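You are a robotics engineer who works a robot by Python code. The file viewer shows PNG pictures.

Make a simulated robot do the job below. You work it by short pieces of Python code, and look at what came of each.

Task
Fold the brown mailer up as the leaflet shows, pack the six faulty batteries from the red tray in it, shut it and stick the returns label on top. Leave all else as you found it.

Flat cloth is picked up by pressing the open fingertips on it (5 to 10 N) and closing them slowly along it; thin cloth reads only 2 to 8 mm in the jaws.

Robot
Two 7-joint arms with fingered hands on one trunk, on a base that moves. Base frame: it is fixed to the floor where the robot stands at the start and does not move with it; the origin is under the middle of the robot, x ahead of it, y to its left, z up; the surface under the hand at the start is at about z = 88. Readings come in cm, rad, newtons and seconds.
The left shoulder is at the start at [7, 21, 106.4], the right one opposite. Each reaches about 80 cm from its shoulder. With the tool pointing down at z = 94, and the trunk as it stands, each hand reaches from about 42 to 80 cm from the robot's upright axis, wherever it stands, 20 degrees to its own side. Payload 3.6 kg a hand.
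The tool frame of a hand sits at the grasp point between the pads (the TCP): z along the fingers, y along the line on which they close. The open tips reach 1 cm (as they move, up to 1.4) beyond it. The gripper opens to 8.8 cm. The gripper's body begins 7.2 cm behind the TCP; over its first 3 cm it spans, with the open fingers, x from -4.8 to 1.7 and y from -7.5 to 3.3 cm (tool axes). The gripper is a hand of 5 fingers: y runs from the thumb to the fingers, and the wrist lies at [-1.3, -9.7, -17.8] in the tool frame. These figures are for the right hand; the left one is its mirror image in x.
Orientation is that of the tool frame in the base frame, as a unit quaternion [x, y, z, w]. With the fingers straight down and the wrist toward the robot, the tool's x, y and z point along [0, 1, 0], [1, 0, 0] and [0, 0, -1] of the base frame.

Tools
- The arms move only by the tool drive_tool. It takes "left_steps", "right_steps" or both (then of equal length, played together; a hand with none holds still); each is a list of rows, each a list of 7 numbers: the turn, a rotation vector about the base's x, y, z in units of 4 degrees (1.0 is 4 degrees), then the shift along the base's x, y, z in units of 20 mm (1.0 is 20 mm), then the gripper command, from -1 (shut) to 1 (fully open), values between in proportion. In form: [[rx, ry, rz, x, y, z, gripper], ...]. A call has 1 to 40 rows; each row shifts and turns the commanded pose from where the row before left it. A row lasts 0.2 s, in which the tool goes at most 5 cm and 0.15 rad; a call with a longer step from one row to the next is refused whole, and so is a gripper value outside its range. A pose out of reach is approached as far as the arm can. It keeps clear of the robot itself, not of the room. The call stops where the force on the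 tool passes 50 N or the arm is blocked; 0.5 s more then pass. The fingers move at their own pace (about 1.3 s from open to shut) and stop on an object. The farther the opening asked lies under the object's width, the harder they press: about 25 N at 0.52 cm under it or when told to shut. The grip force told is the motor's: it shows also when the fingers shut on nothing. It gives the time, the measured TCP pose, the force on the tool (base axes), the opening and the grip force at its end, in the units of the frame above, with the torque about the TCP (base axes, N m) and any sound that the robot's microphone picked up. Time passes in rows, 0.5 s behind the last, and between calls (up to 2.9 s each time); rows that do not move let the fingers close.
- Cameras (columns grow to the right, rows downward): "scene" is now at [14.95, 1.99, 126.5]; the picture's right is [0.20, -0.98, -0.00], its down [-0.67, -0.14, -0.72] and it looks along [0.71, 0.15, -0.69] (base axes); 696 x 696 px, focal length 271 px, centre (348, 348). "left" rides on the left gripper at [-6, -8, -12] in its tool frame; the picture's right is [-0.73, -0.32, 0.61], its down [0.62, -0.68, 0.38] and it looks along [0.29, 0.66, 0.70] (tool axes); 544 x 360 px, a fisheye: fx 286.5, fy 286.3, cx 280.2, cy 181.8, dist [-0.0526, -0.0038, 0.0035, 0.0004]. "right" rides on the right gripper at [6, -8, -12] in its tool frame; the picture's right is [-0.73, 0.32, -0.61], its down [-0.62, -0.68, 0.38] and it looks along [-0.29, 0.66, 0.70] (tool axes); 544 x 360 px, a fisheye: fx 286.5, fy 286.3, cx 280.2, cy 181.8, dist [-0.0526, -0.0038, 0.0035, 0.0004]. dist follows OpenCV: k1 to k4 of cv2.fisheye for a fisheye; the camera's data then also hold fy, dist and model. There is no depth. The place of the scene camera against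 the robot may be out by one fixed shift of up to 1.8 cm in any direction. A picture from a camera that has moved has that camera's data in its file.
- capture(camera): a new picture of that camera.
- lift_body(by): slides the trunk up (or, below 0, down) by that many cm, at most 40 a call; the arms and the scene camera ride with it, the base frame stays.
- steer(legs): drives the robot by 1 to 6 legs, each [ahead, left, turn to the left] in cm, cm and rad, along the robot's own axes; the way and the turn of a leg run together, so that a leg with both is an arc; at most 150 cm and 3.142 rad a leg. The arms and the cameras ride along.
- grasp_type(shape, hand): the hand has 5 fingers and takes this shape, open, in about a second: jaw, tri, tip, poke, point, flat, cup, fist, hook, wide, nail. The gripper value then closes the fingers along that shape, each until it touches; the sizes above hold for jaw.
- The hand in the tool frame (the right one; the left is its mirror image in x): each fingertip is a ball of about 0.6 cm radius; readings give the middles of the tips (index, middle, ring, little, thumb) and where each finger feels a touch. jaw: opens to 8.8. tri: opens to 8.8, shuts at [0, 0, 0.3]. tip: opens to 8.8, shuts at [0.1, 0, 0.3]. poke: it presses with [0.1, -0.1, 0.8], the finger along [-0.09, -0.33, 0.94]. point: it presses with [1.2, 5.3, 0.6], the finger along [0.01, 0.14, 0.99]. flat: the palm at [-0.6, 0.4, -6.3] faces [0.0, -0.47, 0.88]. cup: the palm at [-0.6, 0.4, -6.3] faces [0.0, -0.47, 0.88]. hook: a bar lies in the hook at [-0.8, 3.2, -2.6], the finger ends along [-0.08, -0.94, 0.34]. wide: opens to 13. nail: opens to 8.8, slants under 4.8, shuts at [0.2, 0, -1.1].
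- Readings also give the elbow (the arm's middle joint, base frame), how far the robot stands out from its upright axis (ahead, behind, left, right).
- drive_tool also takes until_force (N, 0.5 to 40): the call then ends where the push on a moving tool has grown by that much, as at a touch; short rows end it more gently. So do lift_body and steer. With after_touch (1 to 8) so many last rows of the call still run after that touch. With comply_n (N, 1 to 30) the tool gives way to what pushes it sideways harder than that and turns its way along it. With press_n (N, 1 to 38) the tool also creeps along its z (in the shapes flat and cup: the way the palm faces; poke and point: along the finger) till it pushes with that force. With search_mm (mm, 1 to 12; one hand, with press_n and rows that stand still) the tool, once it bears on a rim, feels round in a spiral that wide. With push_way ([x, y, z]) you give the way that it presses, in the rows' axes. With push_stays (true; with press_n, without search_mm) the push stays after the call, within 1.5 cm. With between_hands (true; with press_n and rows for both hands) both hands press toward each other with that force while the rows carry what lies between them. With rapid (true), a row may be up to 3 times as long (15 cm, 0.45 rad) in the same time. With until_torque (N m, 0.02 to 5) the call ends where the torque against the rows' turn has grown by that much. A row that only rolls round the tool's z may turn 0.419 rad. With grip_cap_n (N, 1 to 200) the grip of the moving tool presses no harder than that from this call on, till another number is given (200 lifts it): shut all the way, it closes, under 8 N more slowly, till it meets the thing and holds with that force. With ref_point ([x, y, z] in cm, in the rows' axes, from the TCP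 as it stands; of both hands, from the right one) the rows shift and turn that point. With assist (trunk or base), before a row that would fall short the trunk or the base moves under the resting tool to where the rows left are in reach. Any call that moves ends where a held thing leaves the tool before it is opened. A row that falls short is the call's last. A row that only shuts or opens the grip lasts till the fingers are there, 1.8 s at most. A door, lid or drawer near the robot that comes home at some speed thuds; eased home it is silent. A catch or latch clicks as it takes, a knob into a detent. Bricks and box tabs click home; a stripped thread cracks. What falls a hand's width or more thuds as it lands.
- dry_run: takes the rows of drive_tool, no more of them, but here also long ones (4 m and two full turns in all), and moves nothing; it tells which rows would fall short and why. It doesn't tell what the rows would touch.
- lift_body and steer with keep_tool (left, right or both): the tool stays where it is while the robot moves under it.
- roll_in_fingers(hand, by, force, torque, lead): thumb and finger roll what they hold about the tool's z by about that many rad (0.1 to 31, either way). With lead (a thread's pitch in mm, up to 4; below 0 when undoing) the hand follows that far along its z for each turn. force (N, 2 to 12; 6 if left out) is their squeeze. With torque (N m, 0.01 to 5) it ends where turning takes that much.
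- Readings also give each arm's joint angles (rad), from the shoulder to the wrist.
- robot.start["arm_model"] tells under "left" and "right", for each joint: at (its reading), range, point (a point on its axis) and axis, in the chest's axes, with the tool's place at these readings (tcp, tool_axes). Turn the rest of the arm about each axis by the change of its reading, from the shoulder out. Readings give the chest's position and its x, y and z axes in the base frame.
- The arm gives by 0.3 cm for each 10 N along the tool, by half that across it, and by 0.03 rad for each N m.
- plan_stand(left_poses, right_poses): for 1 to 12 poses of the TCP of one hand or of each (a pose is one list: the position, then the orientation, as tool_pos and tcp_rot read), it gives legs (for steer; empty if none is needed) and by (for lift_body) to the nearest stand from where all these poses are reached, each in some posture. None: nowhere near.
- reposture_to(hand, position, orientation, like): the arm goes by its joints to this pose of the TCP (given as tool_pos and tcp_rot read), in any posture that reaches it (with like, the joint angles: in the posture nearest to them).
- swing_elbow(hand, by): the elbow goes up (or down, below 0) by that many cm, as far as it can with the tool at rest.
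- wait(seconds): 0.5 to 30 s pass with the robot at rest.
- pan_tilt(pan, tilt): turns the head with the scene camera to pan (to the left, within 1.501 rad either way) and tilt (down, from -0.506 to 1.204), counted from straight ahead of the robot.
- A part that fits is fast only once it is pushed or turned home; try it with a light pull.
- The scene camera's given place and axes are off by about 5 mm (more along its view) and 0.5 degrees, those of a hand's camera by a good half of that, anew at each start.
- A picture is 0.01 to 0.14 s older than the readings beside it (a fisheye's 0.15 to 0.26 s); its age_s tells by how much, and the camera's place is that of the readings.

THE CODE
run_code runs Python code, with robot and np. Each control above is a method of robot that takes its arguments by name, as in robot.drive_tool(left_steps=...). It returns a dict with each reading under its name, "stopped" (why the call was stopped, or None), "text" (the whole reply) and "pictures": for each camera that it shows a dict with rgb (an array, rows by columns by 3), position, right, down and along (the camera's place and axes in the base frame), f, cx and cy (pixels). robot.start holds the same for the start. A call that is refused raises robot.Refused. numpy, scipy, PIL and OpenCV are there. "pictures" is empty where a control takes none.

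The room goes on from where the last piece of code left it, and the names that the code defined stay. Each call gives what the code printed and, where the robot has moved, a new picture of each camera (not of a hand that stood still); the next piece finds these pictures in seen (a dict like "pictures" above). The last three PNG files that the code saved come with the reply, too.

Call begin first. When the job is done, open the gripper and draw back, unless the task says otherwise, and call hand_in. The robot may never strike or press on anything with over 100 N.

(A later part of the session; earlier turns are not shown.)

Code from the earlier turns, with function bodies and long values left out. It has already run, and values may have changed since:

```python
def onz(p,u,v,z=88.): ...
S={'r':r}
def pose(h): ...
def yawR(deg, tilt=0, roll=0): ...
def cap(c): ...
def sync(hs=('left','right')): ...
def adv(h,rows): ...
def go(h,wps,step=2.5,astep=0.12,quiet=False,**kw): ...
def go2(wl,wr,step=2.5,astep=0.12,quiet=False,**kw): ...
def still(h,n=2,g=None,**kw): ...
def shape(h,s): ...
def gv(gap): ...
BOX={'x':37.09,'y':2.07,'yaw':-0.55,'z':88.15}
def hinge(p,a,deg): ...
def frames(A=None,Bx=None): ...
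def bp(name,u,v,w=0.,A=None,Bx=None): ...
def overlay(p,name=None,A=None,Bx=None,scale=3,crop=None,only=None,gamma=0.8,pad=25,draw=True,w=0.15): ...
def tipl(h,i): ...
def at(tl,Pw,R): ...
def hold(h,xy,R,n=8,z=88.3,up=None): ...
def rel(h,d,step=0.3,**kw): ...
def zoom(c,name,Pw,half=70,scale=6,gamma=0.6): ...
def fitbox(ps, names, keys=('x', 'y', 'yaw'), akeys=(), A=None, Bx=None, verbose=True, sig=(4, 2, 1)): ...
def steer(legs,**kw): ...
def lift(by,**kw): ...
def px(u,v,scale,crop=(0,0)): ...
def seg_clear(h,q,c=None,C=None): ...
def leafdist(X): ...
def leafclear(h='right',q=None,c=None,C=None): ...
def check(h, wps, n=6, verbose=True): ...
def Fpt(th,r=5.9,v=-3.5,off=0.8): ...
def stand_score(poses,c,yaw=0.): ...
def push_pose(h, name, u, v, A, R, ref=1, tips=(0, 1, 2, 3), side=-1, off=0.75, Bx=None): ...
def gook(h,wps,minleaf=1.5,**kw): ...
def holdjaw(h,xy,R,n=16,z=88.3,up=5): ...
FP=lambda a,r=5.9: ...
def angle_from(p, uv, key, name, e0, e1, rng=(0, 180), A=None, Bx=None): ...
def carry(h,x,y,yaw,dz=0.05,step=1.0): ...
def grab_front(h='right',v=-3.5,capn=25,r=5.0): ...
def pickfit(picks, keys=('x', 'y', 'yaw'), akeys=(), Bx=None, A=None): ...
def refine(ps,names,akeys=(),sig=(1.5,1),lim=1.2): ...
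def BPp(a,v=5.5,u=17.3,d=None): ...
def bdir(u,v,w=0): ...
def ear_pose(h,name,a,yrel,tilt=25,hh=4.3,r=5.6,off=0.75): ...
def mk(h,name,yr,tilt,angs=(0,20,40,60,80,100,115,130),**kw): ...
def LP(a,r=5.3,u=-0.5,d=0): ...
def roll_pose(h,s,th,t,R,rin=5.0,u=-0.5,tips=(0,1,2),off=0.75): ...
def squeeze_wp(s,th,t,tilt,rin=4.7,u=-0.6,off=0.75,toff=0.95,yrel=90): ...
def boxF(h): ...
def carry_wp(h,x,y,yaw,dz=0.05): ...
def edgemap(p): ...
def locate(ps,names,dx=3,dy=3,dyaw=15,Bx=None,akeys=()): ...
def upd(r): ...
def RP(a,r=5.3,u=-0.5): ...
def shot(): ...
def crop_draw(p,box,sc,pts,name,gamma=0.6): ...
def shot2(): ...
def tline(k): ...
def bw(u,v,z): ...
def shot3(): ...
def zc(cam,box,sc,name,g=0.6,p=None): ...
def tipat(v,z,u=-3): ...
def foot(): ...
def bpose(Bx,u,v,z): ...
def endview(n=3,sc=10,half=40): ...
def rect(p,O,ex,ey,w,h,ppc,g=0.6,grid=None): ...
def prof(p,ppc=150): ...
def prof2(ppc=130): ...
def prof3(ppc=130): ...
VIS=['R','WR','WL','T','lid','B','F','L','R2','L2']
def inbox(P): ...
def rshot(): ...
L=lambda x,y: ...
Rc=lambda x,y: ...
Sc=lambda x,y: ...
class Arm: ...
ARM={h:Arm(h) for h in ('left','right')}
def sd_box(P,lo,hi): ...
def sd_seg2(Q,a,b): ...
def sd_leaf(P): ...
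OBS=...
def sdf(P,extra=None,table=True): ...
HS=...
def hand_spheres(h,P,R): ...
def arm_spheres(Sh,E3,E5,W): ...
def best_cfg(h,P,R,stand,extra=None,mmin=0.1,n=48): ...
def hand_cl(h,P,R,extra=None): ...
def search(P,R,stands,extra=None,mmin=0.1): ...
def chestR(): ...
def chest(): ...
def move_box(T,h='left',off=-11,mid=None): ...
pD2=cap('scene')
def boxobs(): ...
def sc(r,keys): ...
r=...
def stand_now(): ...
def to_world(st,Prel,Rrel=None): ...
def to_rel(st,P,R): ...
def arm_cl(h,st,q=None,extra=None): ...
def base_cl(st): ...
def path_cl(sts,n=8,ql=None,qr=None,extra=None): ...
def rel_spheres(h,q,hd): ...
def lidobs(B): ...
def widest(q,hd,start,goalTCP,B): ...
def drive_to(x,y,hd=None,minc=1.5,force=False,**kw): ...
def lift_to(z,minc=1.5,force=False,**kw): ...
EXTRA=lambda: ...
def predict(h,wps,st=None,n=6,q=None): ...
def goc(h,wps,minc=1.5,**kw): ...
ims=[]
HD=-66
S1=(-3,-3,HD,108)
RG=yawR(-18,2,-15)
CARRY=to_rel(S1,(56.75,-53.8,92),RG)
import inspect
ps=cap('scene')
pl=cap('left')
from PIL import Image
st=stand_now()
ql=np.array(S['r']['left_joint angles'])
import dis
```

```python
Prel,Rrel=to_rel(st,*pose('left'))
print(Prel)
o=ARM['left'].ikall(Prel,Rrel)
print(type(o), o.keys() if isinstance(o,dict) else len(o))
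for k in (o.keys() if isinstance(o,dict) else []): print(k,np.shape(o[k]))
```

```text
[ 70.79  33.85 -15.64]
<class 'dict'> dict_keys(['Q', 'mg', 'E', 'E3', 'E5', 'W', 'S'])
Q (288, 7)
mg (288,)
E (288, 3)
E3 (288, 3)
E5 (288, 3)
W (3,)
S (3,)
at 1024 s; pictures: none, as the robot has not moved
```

```python
def pcl(q,sts,n=6,extra=None):
    out=(99,None,None)
    for a,b in zip(sts[:-1],sts[1:]):
        for t in np.linspace(0,1,n):
            s_=tuple(np.array(a,float)*(1-t)+np.array(b,float)*t)
            c_=arm_cl('left',s_,q,extra)
            if c_[0]<out[0]: out=(c_[0],c_[1],np.round(s_,1))
    return out
way=[st,(-9,22,HD,113),(-9,22,HD,108),(-3,6,HD,108),S1]
ok=np.where(o['mg']>0.05)[0]
for i in ok:
    print(np.round(o['Q'][i],2),round(o['mg'][i],2),np.round(o['E'][i],1),pcl(o['Q'][i],way,extra=EXTRA()))
```

```text
[ 1.62  0.72 -1.64  1.13 -2.14  1.15 -1.67] 0.26 [31.7 39.   1.2] (0.6, 'wing', array([ -5.4,  12.4, -66. , 108. ]))
[ 1.68  0.71 -1.76  1.13 -2.08  1.11 -1.64] 0.3 [31.7 38.9  2.3] (0.8, 'wing', array([ -5.4,  12.4, -66. , 108. ]))
[ 1.74  0.7  -1.87  1.13 -2.02  1.07 -1.61] 0.34 [31.8 38.7  3.5] (1.1, 'brk', array([ -3.,  -3., -66., 108.]))
[ 1.8   0.68 -1.98  1.13 -1.95  1.03 -1.59] 0.39 [31.8 38.3  4.6] (0.9, 'brk', array([ -3.,  -3., -66., 108.]))
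[ 1.85  0.66 -2.09  1.13 -1.89  0.98 -1.57] 0.43 [31.8 37.9  5.7] (0.6, 'brk', array([ -3.,  -3., -66., 108.]))
[ 1.9   0.64 -2.19  1.13 -1.83  0.94 -1.56] 0.38 [31.9 37.4  6.8] (0.3, 'brk', array([ -3.,  -3., -66., 108.]))
[ 1.94  0.61 -2.29  1.13 -1.76  0.89 -1.54] 0.28 [32.  36.8  7.8] (0.1, 'brk', array([ -3.,  -3., -66., 108.]))
[ 1.98  0.58 -2.39  1.13 -1.7   0.84 -1.53] 0.18 [32.1 36.2  8.8] (-0.2, 'brk', array([ -3.,  -3., -66., 108.]))
[ 2.01  0.54 -2.48  1.13 -1.63  0.79 -1.53] 0.09 [32.2 35.4  9.7] (-0.5, 'brk', array([ -3.,  -3., -66., 108.]))
[ 2.01 -0.18  2.48  1.13  0.79  0.42 -2.8 ] 0.09 [35.2 17.5 11.1] (-3.6, 'leaf', array([ -3.,   6., -66., 108.]))
[ 1.98 -0.21  2.4   1.13  0.93  0.45 -2.87] 0.13 [35.4 16.6 10.3] (-3.7, 'leaf', array([ -3.,   6., -66., 108.]))
[ 1.95 -0.24  2.31  1.13  1.05  0.49 -2.93] 0.07 [35.6 15.8  9.5] (-3.8, 'leaf', array([ -3.,   6., -66., 108.]))
[ 1.36 -0.34  1.15  1.13  2.05  1.09 -2.95] 0.05 [36.2 13.5 -4.8] (-5.4, 'leaf', array([ -3. ,   4.2, -66. , 108. ]))
[ 1.32 -0.31  1.06  1.13  2.11  1.13 -2.92] 0.08 [36.1 14.  -5.9] (-4.9, 'leaf', array([ -3.,  -3., -66., 108.]))
[ 1.28 -0.29  0.97  1.13  2.17  1.17 -2.89] 0.11 [36.  14.6 -6.9] (-4.5, 'leaf', array([ -3.,  -3., -66., 108.]))
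[ 1.24 -0.26  0.89  1.13  2.23  1.21 -2.86] 0.14 [35.9 15.2 -7.9] (-5.1, 'leaf', array([ -3. ,   0.6, -66. , 108. ]))
[ 1.21 -0.23  0.8   1.13  2.29  1.25 -2.83] 0.17 [35.8 16.  -8.8] (-5.5, 'leaf', array([ -3. ,   0.6, -66. , 108. ]))
[ 1.18 -0.2   0.72  1.13  2.36  1.28 -2.8 ] 0.13 [35.7 16.8 -9.6] (-5.8, 'leaf', array([ -3. ,  -1.2, -66. , 108. ]))
[ 1.15 -0.16  0.64  1.13  2.42  1.32 -2.76] 0.1 [ 35.5  17.7 -10.3] (-7.0, 'leaf', array([ -3.,  -3., -66., 108.]))
[ 1.12 -0.13  0.56  1.13  2.48  1.35 -2.72] 0.07 [ 35.4  18.7 -11. ] (-6.3, 'leaf', array([ -3.,  -3., -66., 108.]))
[ 1.29  0.65 -0.98  1.13 -2.52  1.36 -1.87] 0.05 [32.1 37.6 -5.7] (-1.4, 'box', array([ -9.,  22., -66., 108.]))
[ 1.33  0.67 -1.09  1.13 -2.45  1.33 -1.83] 0.08 [32.  38.1 -4.6] (-0.1, 'box', array([ -9.,  22., -66., 108.]))
[ 1.39  0.69 -1.19  1.13 -2.39  1.3  -1.8 ] 0.11 [31.9 38.4 -3.5] (1.2, 'box', array([ -9.,  22., -66., 108.]))
[ 1.44  0.7  -1.3   1.13 -2.32  1.27 -1.76] 0.15 [31.8 38.7 -2.3] (0.9, 'wing', array([ -5.4,  12.4, -66. , 108. ]))
[ 1.5   0.71 -1.42  1.13 -2.26  1.23 -1.73] 0.18 [31.8 38.9 -1.2] (0.7, 'wing', array([ -5.4,  12.4, -66. , 108. ]))
[ 1.56  0.72 -1.53  1.13 -2.2   1.19 -1.7 ] 0.22 [31.8 39.  -0. ] (0.6, 'wing', array([ -5.4,  12.4, -66. , 108. ]))
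[ 1.62  0.72 -1.64  1.13  1.   -1.15  1.48] 0.26 [31.7 39.   1.2] (0.6, 'wing', array([ -5.4,  12.4, -66. , 108. ]))
[ 1.68  0.71 -1.76  1.13  1.06 -1.11  1.5 ] 0.3 [31.7 38.9  2.3] (0.8, 'wing', array([ -5.4,  12.4, -66. , 108. ]))
[ 1.74  0.7  -1.87  1.13  1.13 -1.07  1.53] 0.34 [31.8 38.7  3.5] (1.1, 'brk', array([ -3.,  -3., -66., 108.]))
[ 1.8   0.68 -1.98  1.13  1.19 -1.03  1.55] 0.39 [31.8 38.3  4.6] (0.9, 'brk', array([ -3.,  -3., -66., 108.]))
[ 1.85  0.66 -2.09  1.13  1.25 -0.98  1.57] 0.43 [31.8 37.9  5.7] (0.6, 'brk', array([ -3.,  -3., -66., 108.]))
[ 1.9   0.64 -2.19  1.13  1.31 -0.93  1.59] 0.38 [31.9 37.4  6.8] (0.3, 'brk', array([ -3.,  -3., -66., 108.]))
[ 1.94  0.61 -2.29  1.13  1.38 -0.89  1.6 ] 0.28 [32.  36.8  7.8] (0.1, 'brk', array([ -3.,  -3., -66., 108.]))
[ 1.98  0.58 -2.39  1.13  1.45 -0.84  1.61] 0.18 [32.1 36.2  8.8] (-0.2, 'brk', array([ -3.,  -3., -66., 108.]))
[ 2.01  0.54 -2.48  1.13  1.51 -0.79  1.61] 0.09 [32.2 35.4  9.7] (-0.5, 'brk', array([ -3.,  -3., -66., 108.]))
[ 2.01 -0.18  2.48  1.13 -2.35 -0.42  0.34] 0.09 [35.2 17.5 11.1] (-3.6, 'leaf', array([ -3.,   6., -66., 108.]))
[ 1.98 -0.21  2.4   1.13 -2.21 -0.45  0.27] 0.17 [35.4 16.6 10.3] (-3.7, 'leaf', array([ -3.,   6., -66., 108.]))
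[ 1.95 -0.24  2.31  1.13 -2.09 -0.49  0.21] 0.16 [35.6 15.8  9.5] (-3.8, 'leaf', array([ -3.,   6., -66., 108.]))
[ 1.91 -0.27  2.23  1.13 -1.98 -0.54  0.17] 0.13 [35.7 15.1  8.6] (-3.9, 'leaf', array([ -3.,   6., -66., 108.]))
[ 1.88 -0.3   2.14  1.13 -1.88 -0.58  0.14] 0.1 [35.8 14.4  7.6] (-3.9, 'leaf', array([ -3.,   6., -66., 108.]))
[ 1.83 -0.32  2.06  1.13 -1.79 -0.63  0.11] 0.08 [35.9 13.8  6.6] (-3.8, 'leaf', array([ -3.,   6., -66., 108.]))
[ 1.79 -0.34  1.97  1.13 -1.7  -0.67  0.1 ] 0.06 [36.  13.4  5.5] (-3.8, 'leaf', array([ -4.2,   9.2, -66. , 108. ]))
[ 1.36 -0.34  1.15  1.13 -1.1  -1.09  0.19] 0.07 [36.2 13.5 -4.8] (-5.3, 'leaf', array([ -3. ,   4.2, -66. , 108. ]))
[ 1.32 -0.31  1.06  1.13 -1.03 -1.13  0.22] 0.09 [36.1 14.  -5.9] (-4.9, 'leaf', array([ -3.,  -3., -66., 108.]))
[ 1.28 -0.29  0.97  1.13 -0.97 -1.17  0.25] 0.11 [36.  14.6 -6.9] (-4.5, 'leaf', array([ -3.,  -3., -66., 108.]))
[ 1.24 -0.26  0.89  1.13 -0.91 -1.21  0.28] 0.14 [35.9 15.2 -7.9] (-5.1, 'leaf', array([ -3. ,   0.6, -66. , 108. ]))
[ 1.21 -0.23  0.8   1.13 -0.85 -1.25  0.31] 0.17 [35.8 16.  -8.8] (-5.5, 'leaf', array([ -3. ,   0.6, -66. , 108. ]))
[ 1.18 -0.2   0.72  1.13 -0.79 -1.28  0.34] 0.13 [35.7 16.8 -9.6] (-5.8, 'leaf', array([ -3. ,  -1.2, -66. , 108. ]))
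[ 1.15 -0.16  0.64  1.13 -0.72 -1.32  0.38] 0.1 [ 35.5  17.7 -10.3] (-7.0, 'leaf', array([ -3.,  -3., -66., 108.]))
[ 1.12 -0.13  0.56  1.13 -0.66 -1.35  0.42] 0.07 [ 35.4  18.7 -11. ] (-6.3, 'leaf', array([ -3.,  -3., -66., 108.]))
[ 1.29  0.65 -0.98  1.13  0.63 -1.36  1.27] 0.05 [32.1 37.6 -5.7] (-1.4, 'box', array([ -9.,  22., -66., 108.]))
[ 1.33  0.67 -1.09  1.13  0.69 -1.33  1.31] 0.08 [32.  38.1 -4.6] (-0.1, 'box', array([ -9.,  22., -66., 108.]))
[ 1.39  0.69 -1.19  1.13  0.75 -1.3   1.35] 0.11 [31.9 38.4 -3.5] (1.2, 'box', array([ -9.,  22., -66., 108.]))
[ 1.44  0.7  -1.3   1.13  0.82 -1.27  1.38] 0.15 [31.8 38.7 -2.3] (0.9, 'wing', array([ -5.4,  12.4, -66. , 108. ]))
[ 1.5   0.71 -1.42  1.13  0.88 -1.23  1.41] 0.18 [31.8 38.9 -1.2] (0.7, 'wing', array([ -5.4,  12.4, -66. , 108. ]))
[ 1.56  0.72 -1.53  1.13  0.94 -1.19  1.45] 0.22 [31.8 39.  -0. ] (0.6, 'wing', array([ -5.4,  12.4, -66. , 108. ]))
at 1024 s; pictures: none, as the robot has not moved
```

```python
cands=[o['Q'][i] for i in ok if 0.6<o['Q'][i][4]<1.2 and o['Q'][i][1]>0.5]
for q_ in cands[1::2]:
    try:
        r_=widest(q_,HD,(-11.3,38.6,113),np.array([56.75,-53.8,92.]),BOX)
        print(np.round(q_,2), r_[0], r_[1:] if len(str(r_))<200 else str(r_[1:])[:900])
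    except Exception as e: print('err',e)
```

```text
[ 1.68  0.71 -1.76  1.13  1.06 -1.11  1.5 ] -1.071592721184075 (np.float64(5.982153571762993), np.float64(-1.071592721184075), array([[-12.,  38., 113.],
       [-12.,  36., 113.],
       [-12.,  34., 113.],
       [-12.,  32., 113.],
       [-12.,  32., 115.],
       [-12.,  32., 117.],
       [-12.,  32., 119.],
       [-12.,  32., 121.],
       [-12.,  30., 121.],
       [-12.,  30., 123.],
       [-12.,  30., 125.],
       [-12.,  28., 125.],
       [-12.,  28., 127.],
       [-12.,  26., 127.],
       [-10.,  26., 127.],
       [-10.,  24., 127.],
       [-10.,  22., 127.],
       [ -8.,  22., 127.],
       [ -8.,  20., 127.],
       [ -8.,  18., 127.],
       [ -8.,  18., 125.],
       [ -8.,  16., 125.],
       [ -6.,  16., 125.],
       [ -6.,  16., 123.],
       [ -6.,  16., 121.],
       [ -6.,  16., 119.],
       [ -6.,  16., 117.],
       [ -6.,  14., 117.],
       [ -6.,  14., 115.],
       [ -6.,  14., 113.],
       [ -6.,  12., 113.],
[ 1.8   0.68 -1.98  1.13  1.19 -1.03  1.55] -1.0723474858117612 (np.float64(6.664995952073182), np.float64(-1.0723474858117612), array([[-12.,  38., 113.],
       [-12.,  36., 113.],
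       [-12.,  34., 113.],
       [-12.,  32., 113.],
       [-12.,  32., 115.],
       [-12.,  32., 117.],
       [-12.,  32., 119.],
       [-12.,  32., 121.],
       [-12.,  30., 121.],
       [-12.,  30., 123.],
       [-12.,  30., 125.],
       [-12.,  28., 125.],
       [-12.,  28., 127.],
       [-12.,  26., 127.],
       [-10.,  26., 127.],
       [-10.,  24., 127.],
       [-10.,  22., 127.],
       [ -8.,  22., 127.],
       [ -8.,  20., 127.],
       [ -8.,  18., 127.],
       [ -8.,  18., 125.],
       [ -8.,  16., 125.],
       [ -6.,  16., 125.],
       [ -6.,  16., 123.],
       [ -6.,  16., 121.],
       [ -6.,  16., 119.],
       [ -6.,  16., 117.],
       [ -6.,  16., 115.],
       [ -6.,  16., 113.],
       [ -6.,  16., 111.],
       [ -6.,  14., 111.]
[ 1.33  0.67 -1.09  1.13  0.69 -1.33  1.31] -1.0683714555851367 (np.float64(4.867428129840592), np.float64(-1.0683714555851367), array([[-12.,  38., 113.],
       [-12.,  36., 113.],
       [-12.,  34., 113.],
       [-12.,  32., 113.],
       [-12.,  30., 113.],
       [-12.,  30., 115.],
       [-12.,  30., 117.],
       [-12.,  30., 119.],
       [-12.,  30., 121.],
       [-10.,  30., 121.],
       [-10.,  28., 121.],
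       [-10.,  26., 121.],
       [ -8.,  26., 121.],
       [ -8.,  24., 121.],
       [ -8.,  22., 121.],
       [ -8.,  20., 121.],
       [ -8.,  18., 121.],
       [ -8.,  16., 121.],
       [ -8.,  14., 121.],
       [ -6.,  14., 121.],
       [ -6.,  14., 119.],
       [ -6.,  14., 117.],
       [ -6.,  14., 115.],
       [ -6.,  14., 113.],
       [ -6.,  12., 113.],
       [ -6.,  10., 113.],
       [ -6.,  10., 111.],
       [ -6.,   8., 111.],
       [ -4.,   8., 111.],
       [ -4.,   6., 111.],
       [ -2.,   6., 111.]
[ 1.44  0.7  -1.3   1.13  0.82 -1.27  1.38] -1.0695102439452029 (np.float64(6.089897089603049), np.float64(-1.0695102439452029), array([[-12.,  38., 113.],
       [-12.,  36., 113.],
       [-12.,  34., 113.],
       [-12.,  32., 113.],
       [-12.,  32., 115.],
       [-12.,  32., 117.],
       [-12.,  32., 119.],
       [-12.,  32., 121.],
       [-12.,  30., 121.],
       [-12.,  30., 123.],
       [-12.,  30., 125.],
       [-12.,  28., 125.],
       [-12.,  26., 125.],
       [-10.,  26., 125.],
       [-10.,  24., 125.],
       [-10.,  22., 125.],
       [-10.,  20., 125.],
       [-10.,  18., 125.],
       [-10.,  16., 125.],
       [-10.,  14., 125.],
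       [ -8.,  14., 125.],
       [ -8.,  14., 123.],
       [ -8.,  14., 121.],
       [ -6.,  14., 121.],
       [ -6.,  14., 119.],
       [ -6.,  14., 117.],
       [ -6.,  14., 115.],
       [ -6.,  12., 115.],
       [ -6.,  12., 113.],
       [ -6.,  10., 113.],
       [ -6.,  10., 111.]
[ 1.56  0.72 -1.53  1.13  0.94 -1.19  1.45] -1.0706152535336457 (np.float64(5.834464498328117), np.float64(-1.0706152535336457), array([[-12.,  38., 113.],
       [-12.,  36., 113.],
       [-12.,  34., 113.],
       [-12.,  32., 113.],
       [-12.,  32., 115.],
       [-12.,  32., 117.],
       [-12.,  32., 119.],
       [-12.,  30., 119.],
       [-12.,  30., 121.],
       [-10.,  30., 121.],
       [-10.,  28., 121.],
       [-10.,  26., 121.],
       [ -8.,  26., 121.],
       [ -8.,  24., 121.],
       [ -8.,  22., 121.],
       [ -8.,  20., 121.],
       [ -8.,  18., 121.],
       [ -8.,  16., 121.],
       [ -8.,  14., 121.],
       [ -6.,  14., 121.],
       [ -6.,  14., 119.],
       [ -6.,  14., 117.],
       [ -6.,  14., 115.],
       [ -6.,  14., 113.],
       [ -6.,  12., 113.],
       [ -6.,  10., 113.],
       [ -6.,  10., 111.],
       [ -6.,   8., 111.],
       [ -6.,   6., 111.],
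       [ -4.,   6., 111.],
       [ -2.,   6., 111.]
at 1024 s; pictures: none, as the robot has not moved
```

```python
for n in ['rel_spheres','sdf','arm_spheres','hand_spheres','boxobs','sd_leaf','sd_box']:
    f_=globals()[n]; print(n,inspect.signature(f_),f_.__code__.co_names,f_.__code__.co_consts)
print(HS)
x_=rel_spheres(cands[0]) if len(inspect.signature(rel_spheres).parameters)==1 else None
print(None if x_ is None else [np.shape(a) for a in x_])
```

```text
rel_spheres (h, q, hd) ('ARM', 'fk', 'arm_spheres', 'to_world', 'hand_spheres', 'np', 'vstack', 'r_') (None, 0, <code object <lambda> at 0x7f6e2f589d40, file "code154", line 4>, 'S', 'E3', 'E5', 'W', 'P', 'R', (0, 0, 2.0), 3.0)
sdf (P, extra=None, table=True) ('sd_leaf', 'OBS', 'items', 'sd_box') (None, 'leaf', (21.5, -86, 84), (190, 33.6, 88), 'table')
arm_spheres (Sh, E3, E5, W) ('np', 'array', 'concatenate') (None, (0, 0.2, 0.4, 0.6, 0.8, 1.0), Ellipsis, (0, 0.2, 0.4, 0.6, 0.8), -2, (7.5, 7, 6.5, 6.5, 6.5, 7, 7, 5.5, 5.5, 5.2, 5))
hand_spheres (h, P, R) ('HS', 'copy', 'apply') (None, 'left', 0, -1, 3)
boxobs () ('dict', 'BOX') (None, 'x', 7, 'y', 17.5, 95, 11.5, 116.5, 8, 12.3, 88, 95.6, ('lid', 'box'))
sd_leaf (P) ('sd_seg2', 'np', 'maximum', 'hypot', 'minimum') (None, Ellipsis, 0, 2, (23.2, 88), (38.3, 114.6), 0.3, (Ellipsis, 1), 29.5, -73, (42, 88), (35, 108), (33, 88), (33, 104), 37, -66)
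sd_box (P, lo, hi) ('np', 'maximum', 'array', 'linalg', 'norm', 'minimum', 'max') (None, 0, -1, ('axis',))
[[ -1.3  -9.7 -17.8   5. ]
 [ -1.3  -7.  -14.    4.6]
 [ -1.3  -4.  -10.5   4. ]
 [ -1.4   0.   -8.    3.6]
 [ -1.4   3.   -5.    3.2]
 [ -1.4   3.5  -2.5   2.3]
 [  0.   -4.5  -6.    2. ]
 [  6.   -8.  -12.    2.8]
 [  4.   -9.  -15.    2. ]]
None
at 1024 s; pictures: none, as the robot has not moved
```

```python
def clmap(q,hd,xs_,ys_,zs_,extra=None,h='left'):
    A_,r_,P_=rel_spheres(h,q,hd)
    Gd=np.stack(np.meshgrid(xs_,ys_,zs_,indexing='ij'),-1)
    D=sdf(Gd[...,None,:]+A_,extra)
    names_=list(D.keys())
    M=np.stack([(D[k]-r_).min(-1) for k in names_],-1)
    return M.min(-1),M.argmin(-1),names_,P_
x_=rel_spheres('left',cands[0],HD); print([np.shape(a) for a in x_], x_[2])
qq=[c for c in cands if abs(c[2]+1.3)<0.03][0]
xs_=np.arange(-14,3,2.); ys_=np.arange(40,-8,-3.)
for z_ in (121,113,110,108):
    M,I,nms,P_=clmap(qq,HD,xs_,ys_,[z_],EXTRA())
    print('z',z_,'   ',xs_)
    for j,y_ in enumerate(ys_): print(int(y_),' '.join('%5.1f%s'%(M[i,j,0],nms[I[i,j,0]][:2]) for i in range(len(xs_))))
```

```text
[(21, 3), (21,), (3,)] [ 59.72 -50.91 -15.64]
z 121     [-14. -12. -10.  -8.  -6.  -4.  -2.   0.   2.]
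40   8.2li   6.2li   4.2li   2.2li   0.3li  -1.6li  -3.5li  -5.0li  -5.3li
37   8.2li   6.2li   4.2li   2.2li   0.3li  -1.6li  -3.5li  -5.0li  -5.3li
34   8.2li   6.2li   4.2li   2.2li   0.3li  -1.6li  -3.5li  -5.0li  -5.3li
31   7.5le   6.2li   4.2li   2.2li   0.3li  -1.6li  -3.5li  -5.0li  -5.3li
28   4.7le   4.6le   4.2li   2.2li   0.3li  -1.6li  -3.5li  -5.0li  -5.3li
25   2.3le   2.1le   2.7le   2.2li   0.3li  -1.6li  -3.5li  -5.0li  -5.3li
22   0.9le   0.6le   1.4le   2.3li   0.3li  -1.6li  -3.5li  -5.0li  -5.3li
19   0.8le   0.6le   1.3le   2.7le   1.0li  -0.7li  -2.1li  -3.7li  -5.1li
16  -0.5le   0.6le   1.3le   2.7le   2.7li   0.9li  -0.7li  -2.1li  -2.9li
13  -0.8le   0.4le   1.3le   1.7br   1.3sh   1.3sh   1.3sh   0.5li  -0.0li
10  -0.8le   0.4le   1.2br  -0.6br  -1.7sh  -1.7sh  -1.7sh  -1.7sh  -1.7sh
7  -1.1br  -0.8br  -0.8br  -0.9br  -2.6sh  -2.6sh  -2.6sh  -2.6sh  -2.6sh
4  -2.1br  -3.8br  -3.8br  -3.2sh  -3.2sh  -3.2sh  -3.2sh  -3.2sh  -3.2sh
1  -2.1br  -4.1br  -4.0br  -4.3sh  -4.3sh  -4.3sh  -4.3sh  -4.3sh  -4.3sh
-2  -2.1br  -4.1br  -4.0br  -4.3sh  -4.6it  -4.6it  -4.6it  -4.6it  -4.6it
-5  -2.1br  -4.1br  -4.0br  -4.3sh  -4.9it  -5.7it  -6.2it  -6.2it  -6.2it
z 113     [-14. -12. -10.  -8.  -6.  -4.  -2.   0.   2.]
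40   7.6bo   6.1li   4.1li   2.1li   0.1li  -1.9li  -3.9li  -5.9li  -7.9li
37   7.6bo   6.1li   4.1li   2.1li   0.1li  -1.9li  -3.9li  -5.9li  -7.9li
34   7.6bo   6.1li   4.1li   2.1li   0.1li  -1.9li  -3.9li  -5.9li  -7.9li
31   6.8le   6.1li   4.1li   2.1li   0.1li  -1.9li  -3.9li  -5.9li  -7.9li
28   3.8le   4.2le   4.1li   2.1li   0.1li  -1.9li  -3.9li  -5.9li  -7.9li
25   0.9le   1.5le   2.6le   2.1li   0.1li  -1.9li  -3.9li  -5.9li  -7.9li
22  -1.9le  -0.4le   1.3le   2.1li   0.1li  -1.9li  -3.9li  -5.9li  -6.7li
19  -2.2le  -0.9le   0.8le   2.5le   0.6wi  -1.4wi  -3.3wi  -5.3wi  -6.3wi
16  -2.2le  -1.4le  -0.4le   1.1le   0.6wi  -1.4wi  -3.3wi  -5.3wi  -6.3wi
13  -4.7le  -3.7le  -1.8le   0.2le   1.2wi  -0.6wi  -2.2wi  -3.6wi  -5.5wi
10  -5.0le  -3.7le  -1.8le   0.2le   1.9br   1.1wi  -0.7wi  -2.2wi  -3.3wi
7  -5.0le  -3.7le  -1.8le   0.2le   0.5br   0.5br   1.1br  -0.7ra  -1.6ra
4  -5.0le  -3.7le  -1.8le  -0.9br  -1.1br  -1.0br  -0.7sh  -0.7sh  -0.7sh
1  -5.1le  -3.7le  -1.8le  -3.4br  -3.8br  -3.5br  -2.9sh  -2.9sh  -2.9sh
-2  -5.1le  -3.7le  -1.9br  -3.6br  -4.1br  -3.7br  -3.1sh  -3.1sh  -3.1sh
-5  -5.1le  -3.7le  -1.9br  -3.6br  -4.1br  -3.7br  -3.1sh  -3.1sh  -3.1sh
z 110     [-14. -12. -10.  -8.  -6.  -4.  -2.   0.   2.]
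40   4.6bo   4.5bo   4.1li   2.1li   0.1li  -1.9li  -3.9li  -5.9li  -7.9li
37   4.6bo   4.5bo   4.1li   2.1li   0.1li  -1.9li  -3.9li  -5.9li  -7.9li
34   4.6bo   4.5bo   4.1li   2.1li   0.1li  -1.9li  -3.9li  -5.9li  -7.9li
31   4.6bo   4.5bo   4.1li   2.1li   0.1li  -1.9li  -3.9li  -5.9li  -7.9li
28   4.1le   4.5bo   4.1li   2.1li   0.1li  -1.9li  -3.9li  -5.9li  -7.9li
25   1.4le   2.5le   3.8le   2.1li   0.1li  -1.9li  -3.9li  -5.9li  -7.9li
22  -0.6le   1.1le   2.8le   2.1li   0.1li  -1.9li  -3.9li  -5.9li  -7.4wi
19  -1.1le   0.5le   2.3le   2.6wi   0.6wi  -1.4wi  -3.4wi  -5.4wi  -7.4wi
16  -1.5le  -0.7le   0.6le   2.1le   0.6wi  -1.4wi  -3.4wi  -5.4wi  -7.0wi
13  -3.9le  -2.2le  -0.5le   1.3le   1.2wi  -0.6wi  -2.3wi  -3.7wi  -5.7wi
10  -4.0le  -2.2le  -0.5le   1.3le   2.7wi   1.0wi  -0.7wi  -2.3wi  -3.3wi
7  -4.0le  -2.2le  -0.5le   1.3le   2.9br   2.6ra   0.6ra  -1.4ra  -3.1ra
4  -4.0le  -2.2le  -0.5le   0.6br   0.5br   0.6br   1.2ra  -0.3ra  -0.9ra
1  -4.0le  -2.2le  -0.5le  -0.9br  -1.0br  -0.9br  -0.0br  -0.0sh  -0.0sh
-2  -4.0le  -2.2le  -0.5le  -0.9br  -1.1br  -1.0br  -0.1br  -0.1sh  -0.1sh
-5  -4.0le  -2.2le  -0.5le  -0.9br  -1.1br  -1.0br  -0.1br  -0.1sh  -0.1sh
z 108     [-14. -12. -10.  -8.  -6.  -4.  -2.   0.   2.]
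40   2.6bo   2.5bo   2.5bo   2.1li   0.1li  -1.9li  -3.9li  -5.9li  -7.9li
37   2.6bo   2.5bo   2.5bo   2.1li   0.1li  -1.9li  -3.9li  -5.9li  -7.9li
34   2.6bo   2.5bo   2.5bo   2.1li   0.1li  -1.9li  -3.9li  -5.9li  -7.9li
31   2.6bo   2.5bo   2.5bo   2.1li   0.1li  -1.9li  -3.9li  -5.9li  -7.9li
28   2.6bo   2.5bo   2.5bo   2.1li   0.1li  -1.9li  -3.9li  -5.9li  -7.9li
25   1.9le   2.5bo   2.5bo   2.1li   0.1li  -1.9li  -3.9li  -5.9li  -7.9li
22   0.3le   2.0le   2.5bo   2.1li   0.1li  -1.9li  -3.9li  -5.9li  -7.4wi
19  -0.2le   1.5le   2.5bo   2.5bo   0.6wi  -1.4wi  -3.4wi  -5.4wi  -7.4wi
16  -1.1le   0.0le   1.4le   2.6wi   0.6wi  -1.4wi  -3.4wi  -5.4wi  -7.0wi
13  -3.0le  -1.2le   0.5le   2.2le   1.2wi  -0.6wi  -2.3wi  -3.7wi  -5.7wi
10  -3.0le  -1.2le   0.5le   2.2le   2.7wi   1.0wi  -0.7wi  -2.3wi  -3.4ra
7  -3.0le  -1.2le   0.5le   2.2le   3.4ta   2.6ra   0.6ra  -1.4ra  -3.4ra
4  -3.0le  -1.2le   0.5le   2.1br   2.1br   2.1br   1.2ra  -0.3ra  -0.9ra
1  -3.0le  -1.2le   0.5le   1.1br   1.0br   1.1br   1.7br   2.0sh   0.8ra
-2  -3.0le  -1.2le   0.5le   1.0br   0.9br   1.0br   1.6br   1.9sh   1.9sh
-5  -3.0le  -1.2le   0.5le   1.0br   0.9br   1.0br   1.6br   1.9sh   1.9sh
at 1024 s; pictures: none, as the robot has not moved
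```

```python
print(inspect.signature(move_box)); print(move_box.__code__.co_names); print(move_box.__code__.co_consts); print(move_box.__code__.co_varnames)
import io,contextlib
buf=io.StringIO()
with contextlib.redirect_stdout(buf): dis.dis(move_box)
toks=[l.split('(',1)[1].rsplit(')',1)[0] if '(' in l else l.split()[-2] if len(l.split())>1 else '' for l in buf.getvalue().splitlines() if l.strip() and any(k in l for k in ('LOAD_','STORE_','BINARY_OP','KW_NAMES'))]
print(' '.join(toks)[:3000])
B2=dict(BOX); B2['x']=54.5
for z_ in (110,108,106):
    M,I,nms,P_=clmap(qq,HD,xs_,ys_,[z_],lidobs(B2))
    print('z',z_,'   ',xs_)
    for j,y_ in enumerate(ys_):
        if y_<26: print(int(y_),' '.join('%5.1f%s'%(M[i,j,0],nms[I[i,j,0]][:2]) for i in range(2,len(xs_))))
```

```text
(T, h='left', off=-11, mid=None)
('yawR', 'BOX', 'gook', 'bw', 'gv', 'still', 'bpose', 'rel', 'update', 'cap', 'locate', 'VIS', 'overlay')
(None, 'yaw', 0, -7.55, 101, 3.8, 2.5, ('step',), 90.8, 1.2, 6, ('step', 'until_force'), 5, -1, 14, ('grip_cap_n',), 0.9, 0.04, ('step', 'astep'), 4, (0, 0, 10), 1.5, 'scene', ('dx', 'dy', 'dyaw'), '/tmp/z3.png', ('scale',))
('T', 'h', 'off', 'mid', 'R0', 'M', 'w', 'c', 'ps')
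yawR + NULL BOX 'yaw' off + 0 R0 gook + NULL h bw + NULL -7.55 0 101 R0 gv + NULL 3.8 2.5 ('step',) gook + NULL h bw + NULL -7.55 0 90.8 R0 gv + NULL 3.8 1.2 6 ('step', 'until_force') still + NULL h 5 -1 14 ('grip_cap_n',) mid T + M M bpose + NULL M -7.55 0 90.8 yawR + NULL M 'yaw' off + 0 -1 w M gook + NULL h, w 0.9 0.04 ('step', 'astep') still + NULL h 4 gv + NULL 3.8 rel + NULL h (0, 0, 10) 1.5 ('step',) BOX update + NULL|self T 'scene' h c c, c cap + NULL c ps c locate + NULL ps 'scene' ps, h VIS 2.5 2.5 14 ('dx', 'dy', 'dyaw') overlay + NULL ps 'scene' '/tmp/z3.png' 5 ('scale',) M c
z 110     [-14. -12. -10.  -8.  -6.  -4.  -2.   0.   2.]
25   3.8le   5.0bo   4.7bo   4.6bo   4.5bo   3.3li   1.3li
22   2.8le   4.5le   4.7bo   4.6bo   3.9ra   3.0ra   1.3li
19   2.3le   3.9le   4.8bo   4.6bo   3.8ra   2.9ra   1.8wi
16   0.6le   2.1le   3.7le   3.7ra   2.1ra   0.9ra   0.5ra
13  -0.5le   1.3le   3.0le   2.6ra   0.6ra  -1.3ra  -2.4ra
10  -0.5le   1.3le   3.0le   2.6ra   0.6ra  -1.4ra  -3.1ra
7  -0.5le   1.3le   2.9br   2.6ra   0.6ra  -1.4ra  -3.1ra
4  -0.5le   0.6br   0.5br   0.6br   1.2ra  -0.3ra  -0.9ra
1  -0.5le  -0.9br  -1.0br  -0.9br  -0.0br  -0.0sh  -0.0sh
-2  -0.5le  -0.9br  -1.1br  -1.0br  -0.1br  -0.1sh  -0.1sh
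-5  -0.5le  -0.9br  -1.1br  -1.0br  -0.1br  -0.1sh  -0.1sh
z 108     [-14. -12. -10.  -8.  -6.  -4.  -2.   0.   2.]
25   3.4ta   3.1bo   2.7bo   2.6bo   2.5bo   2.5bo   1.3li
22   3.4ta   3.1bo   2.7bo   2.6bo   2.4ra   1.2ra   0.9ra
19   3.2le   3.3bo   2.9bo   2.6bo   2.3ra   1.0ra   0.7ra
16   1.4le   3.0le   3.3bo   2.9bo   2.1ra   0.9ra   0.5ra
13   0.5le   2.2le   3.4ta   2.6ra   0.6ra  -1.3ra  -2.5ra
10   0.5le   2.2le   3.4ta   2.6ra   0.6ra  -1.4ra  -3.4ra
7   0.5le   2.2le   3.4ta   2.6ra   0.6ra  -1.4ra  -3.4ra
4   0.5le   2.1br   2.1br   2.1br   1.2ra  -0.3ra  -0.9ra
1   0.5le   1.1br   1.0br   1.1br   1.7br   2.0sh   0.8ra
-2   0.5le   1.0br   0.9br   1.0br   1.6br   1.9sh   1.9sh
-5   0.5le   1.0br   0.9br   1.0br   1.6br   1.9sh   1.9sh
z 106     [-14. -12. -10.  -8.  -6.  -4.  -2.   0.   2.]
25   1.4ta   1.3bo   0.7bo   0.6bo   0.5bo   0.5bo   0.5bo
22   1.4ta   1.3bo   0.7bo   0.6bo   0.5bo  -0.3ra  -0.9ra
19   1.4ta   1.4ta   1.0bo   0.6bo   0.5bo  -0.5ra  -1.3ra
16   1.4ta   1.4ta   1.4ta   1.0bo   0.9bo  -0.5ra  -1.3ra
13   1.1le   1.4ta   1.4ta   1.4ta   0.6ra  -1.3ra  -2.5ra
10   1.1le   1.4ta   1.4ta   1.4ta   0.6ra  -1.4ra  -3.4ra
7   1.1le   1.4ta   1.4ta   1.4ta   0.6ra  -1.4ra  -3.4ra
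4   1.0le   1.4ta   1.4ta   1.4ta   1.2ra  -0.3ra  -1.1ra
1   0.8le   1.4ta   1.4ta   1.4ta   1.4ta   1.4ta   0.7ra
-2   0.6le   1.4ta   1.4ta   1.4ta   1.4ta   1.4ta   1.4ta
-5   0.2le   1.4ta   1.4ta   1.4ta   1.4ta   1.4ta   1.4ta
at 1024 s; pictures: none, as the robot has not moved
```

```python
def findpics():
    out=[]
    def chk(n,x):
        if isinstance(x,dict) and 'rgb' in x and 'along' in x: out.append((n,x))
        elif isinstance(x,dict):
            for k,v_ in x.items():
                if isinstance(v_,dict) and 'rgb' in v_: out.append((n+'.'+str(k),v_))
        elif isinstance(x,(list,tuple)) and len(x)<30:
            for k,v_ in enumerate(x):
                if isinstance(v_,dict) and 'rgb' in v_: out.append((n+'.'+str(k),v_))
    for n,x in list(globals().items()):
        if n!='out': chk(n,x)
    return out
for n,x in findpics():
    if x['rgb'].shape[0]==696: print(n,np.round(x['position']),np.round(np.degrees(np.arctan2(x['along'][1],x['along'][0]))),np.round(x['along'][2],2))
print(type(ims), [np.shape(i) for i in ims] if isinstance(ims,list) else None)
import glob; print(glob.glob('/tmp/*.png')+glob.glob('*.png'))
```

```text
seen.scene [ -2.  27. 134.] -46.0 -0.65
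s0.scene [ 15.   2. 126.] 12.0 -0.69
s1 [ 12.  -7. 126.] -46.0 -0.75
p [ -7.   9. 151.] 0.0 -0.69
s2 [-15.  -7. 129.] -43.0 -0.52
s3 [-13.  -0. 127.] -0.0 -0.65
ps [ -1.  28. 134.] -45.0 -0.65
ps_ [ 12.   4. 138.] 6.0 -0.57
S0 [ 16.   3. 127.] 12.0 -0.69
S3 [-12.   1. 127.] 0.0 -0.65
pS1 [  4.   4. 151.] -34.0 -0.65
pS2 [  5.   3. 151.] -34.0 -0.65
pS3 [ -3.  -0. 150.] -83.0 -0.79
pD [-10.   9. 147.] 1.0 -0.93
pD2 [-15.  15. 147.] 70.0 -0.93
pS4 [ -9.   8. 152.] -87.0 -0.57
<class 'list'> [(560, 640, 3), (560, 640, 3), (560, 640, 3)]
['/tmp/n_scene.png', '/tmp/z3.png', '/tmp/z1.png', '/tmp/n_left.png', '/tmp/z2.png', '/tmp/n_right.png', 't0.png', 'a.png', 'c.png', 't1.png', 'b.png']
at 1024 s; pictures: none, as the robot has not moved
```

```python
Image.fromarray((255*(pD2['rgb']/255.)**0.6).astype(np.uint8)).save('/tmp/z1.png')
im_=rect(pD2,np.array([60,160,0.]),np.array([0,-1,0.]),np.array([-1,0,0.]),160,140,4,0.6,20)
print(type(im_))
(im_ if isinstance(im_,Image.Image) else Image.fromarray(im_)).save('/tmp/z2.png')
```

```text
<class 'numpy.ndarray'>
at 1024 s; pictures: z1.png, z2.png
```

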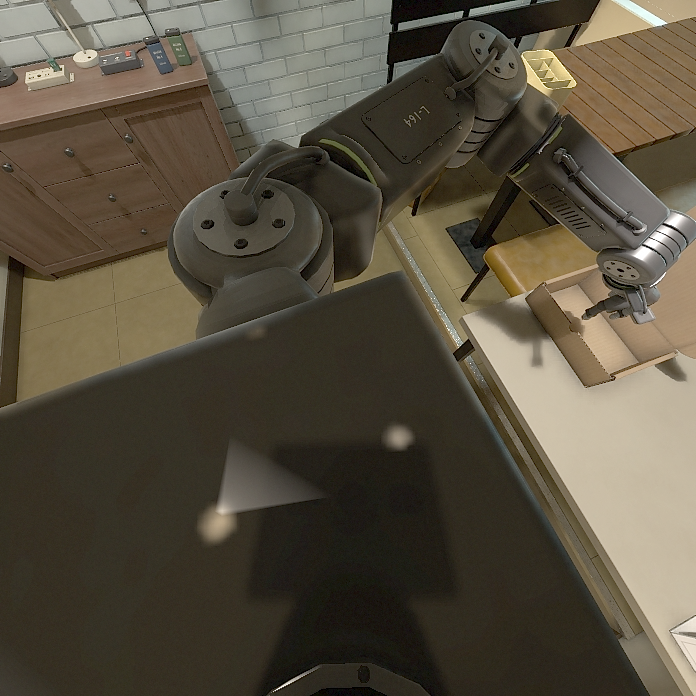

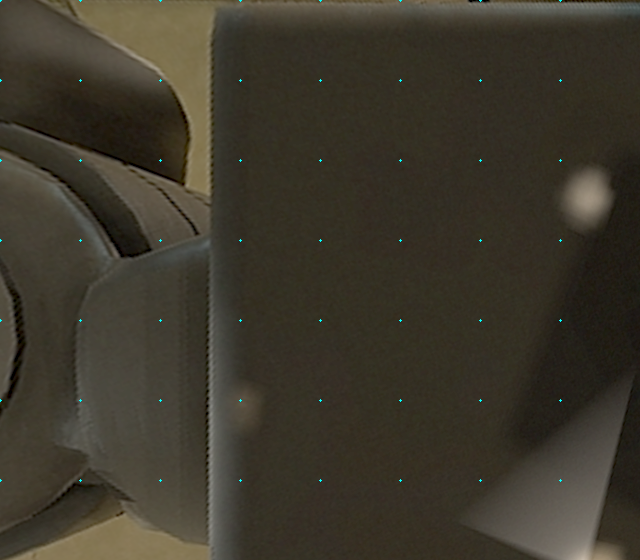

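```python
for nm_,uv_,z_ in [('cab left foot',(55,278),0),('cab foot r',(178,245),0),('chair leg',(463,300),0),('mat',(447,228),0),('mat',(478,275),0),('leg',(414,214),0),('seat',(485,255),45),('seat2',(510,295),45),('cabtop',(207,85),85),('wtable',(575,160),75),('rail',(390,230),0),('rail2',(480,380),0)]:
    print(nm_,np.round(onz(pD2,uv_[0],uv_[1],z_)))
```

```text
cab left foot [-154.  187.   -0.]
cab foot r [-75. 183.   0.]
chair leg [83. 71.  0.]
mat [103. 126.   0.]
mat [102.  84.   0.]
leg [ 88. 146.   0.]
seat [75. 71. 45.]
seat2 [73. 48. 45.]
cabtop [-16. 162.  85.]
wtable [105.  80.  75.]
rail [ 65. 139.   0.]
rail2 [66. 23.  0.]
at 1024 s; pictures: none, as the robot has not moved
```

```python
lift_to(119)
drive_to(-22,45,HD)
drive_to(-22,71,HD)
print(stand_now(),pose('left')[0])
r=robot.swing_elbow('left',-4.8); upd(r); sync()
print(tline('left_joint angles'),tline('left_elbow'),pose('left')[0])
```

```text
lift None [-11.3  38.6 -65.9 119.2] (5.1, 'lid') L [ 48.37 -12.11 103.43]
drive None [-21.9  45.5 -66.  119.2] planned clearance (7.0, 'lid') L [ 37.9   -5.9  103.19]
drive None [-21.7  70.6 -65.9 119.2] planned clearance (8.1, 'box') L [ 37.55  19.69 103.32]
(-21.66, 70.63, np.float64(-65.89014644004466), 119.18) [ 37.55  19.69 103.32]
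Traceback (most recent call last):
  File "code176", line 5, in <module>
    r=robot.swing_elbow('left',-4.8); upd(r); sync()
TypeError: Robot.__getattr__.<locals>.call() takes 0 positional arguments but 2 were given
at 1030 s; pictures: scene, right, left
```

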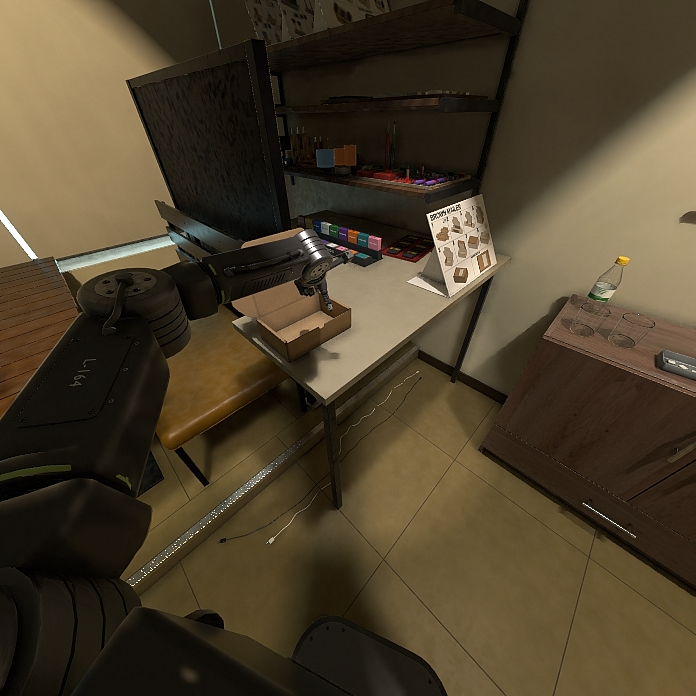

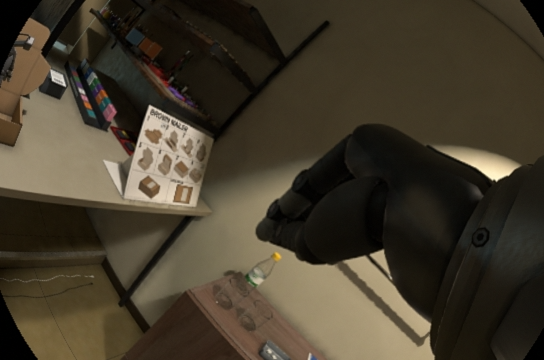

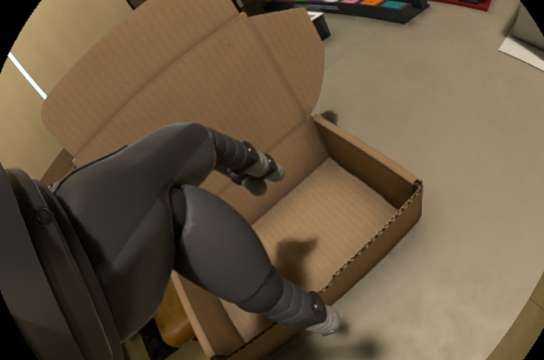

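```python
sync()
R0=yawR(0,0,-3)
print(predict('left',[(bw(-7.55,0,101),R0,gv(4.0))]))
gook('left',[(bw(-7.55,0,101),R0,gv(4.0))],step=1.5)
still('left',3)
ps=cap('scene'); pl=cap('left')
print(locate([ps,pl],VIS,dx=1.5,dy=1.5,dyaw=5)); print(BOX)
overlay(pl,'/tmp/z1.png',scale=2)
print(tline('left_joint angles'),tline('left_fingertips'))
```

```text
[((5.5, 'box'), 0.11, [21.0, 51.0, 122.0])]
  L [ 37.86  20.19 101.15] err [ 0.12 -0.01  0.15] 0.00 F [0.2, -0.4, 0.5] gap 3.96 gf 0.1 mg 0.06 
  L [ 37.84  20.17 101.14] err [ 0.1  -0.03  0.14] 0.00 F [0.5, 0.2, -0.2] gap 4.01 gf 0.1 mg 0.06 
grid (np.float32(0.5451337), {'x': 45.29, 'y': 20.0, 'yaw': -2.04})
fit {'x': 45.64, 'y': 20.15, 'yaw': -3.26} {} 1.655
None
{'x': 45.64, 'y': 20.15, 'yaw': -3.26, 'z': 88.15}
/tmp/z1.png crop (0, 0, 544, 360) scale 2
left_joint angles: [1.679, 0.45, -1.901, 0.791, 1.187, -1.354, 1.587] left_fingertips: [[-0.7, 2.6, 0.36], [0.7, 2.52, 0.27], [2.12, -0.62, -4.64], [3.05, -0.64, -5.25], [0.01, -2.62, 0.19]]
at 1032 s; pictures: scene, left, z1.png
```

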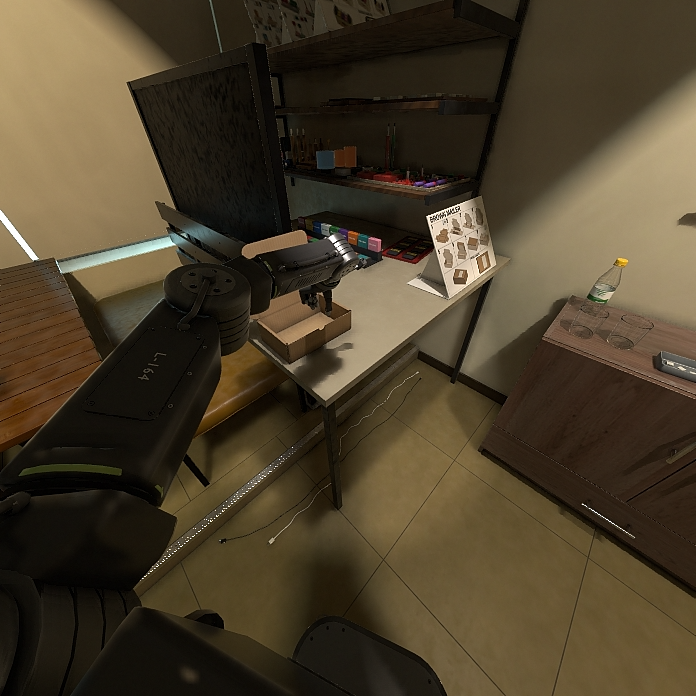

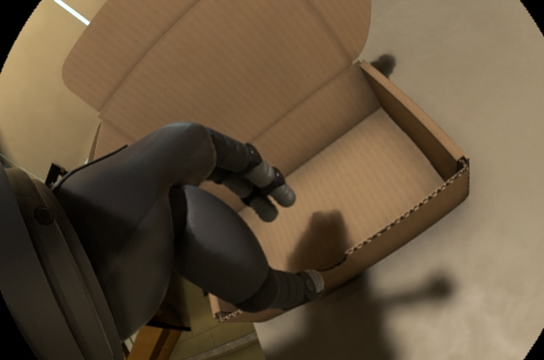

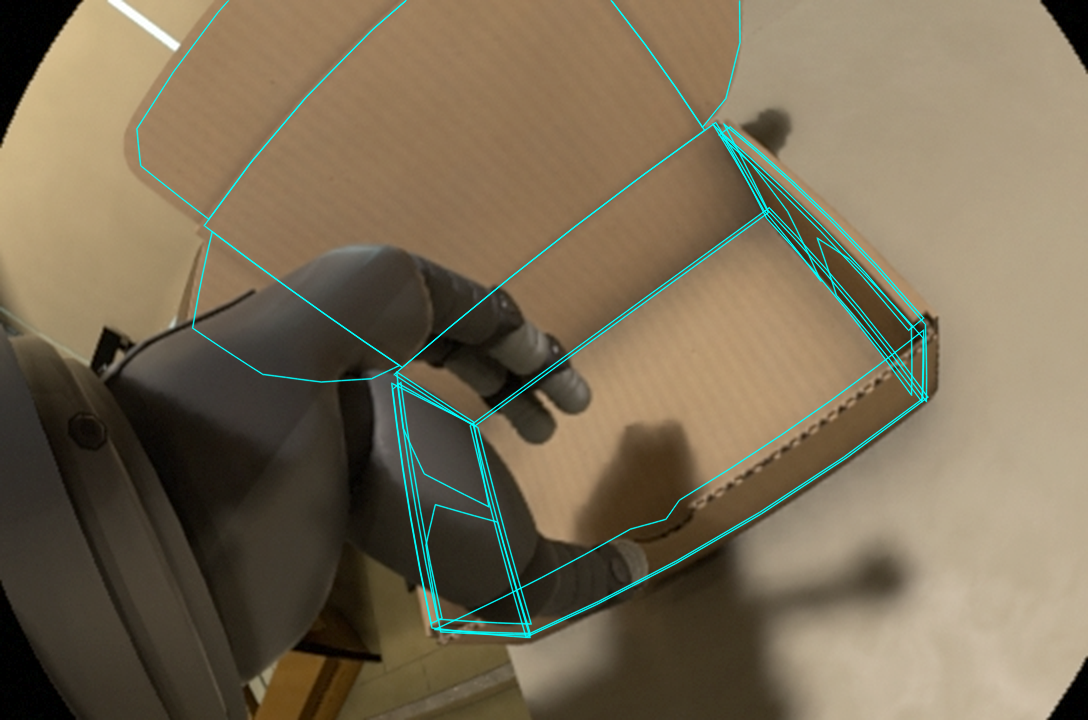

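```python
r=robot.lift_body(by=-8.4,until_force=5); upd(r); sync(); print(r['stopped'],pose('left')[0],tline('left_wrist_force'))
still('left',5,-1,grip_cap_n=12)
print(tline('left_fingertips'),tline('left_wrist_torque'))
P_a=pose('left')[0].copy()
s_=stand_now()
drive_to(s_[0]+8.8,s_[1]-0.3,HD,force=True)
print(pose('left')[0]-P_a,tline('left_wrist_force'),tline('left_finger_gap'))
```

```text
None [37.83 20.4  92.79] left_wrist_force: [-0.8, 0.3, 1.2]
  L [37.86 20.36 92.64] err [ 0.03 -0.04 -0.15] 0.00 F [0.0, 0.3, -0.3] gap 0.03 gf 11.5 mg 0.06 ('touch', [[-0.68, 0.09, 0.28], [0.83, 0.1, 0.34], None, None, [-0.05, -0.22, 0.21]])
left_fingertips: [[-0.68, 0.47, 0.25], [0.72, 0.47, 0.32], [2.17, -0.59, -5.17], [2.97, -0.62, -5.55], [0.04, -0.64, 0.18]] left_wrist_torque: [-0.03, -0.05, -0.03]
drive None [-13.1  70.2 -66.3 111.3] planned clearance (-2.4, 'box') L [46.64 20.11 92.7 ]
[ 8.78 -0.25  0.06] left_wrist_force: [-0.6, 0.4, 0.2] left_finger_gap: 0.02
at 1043 s; pictures: scene, right, left
```

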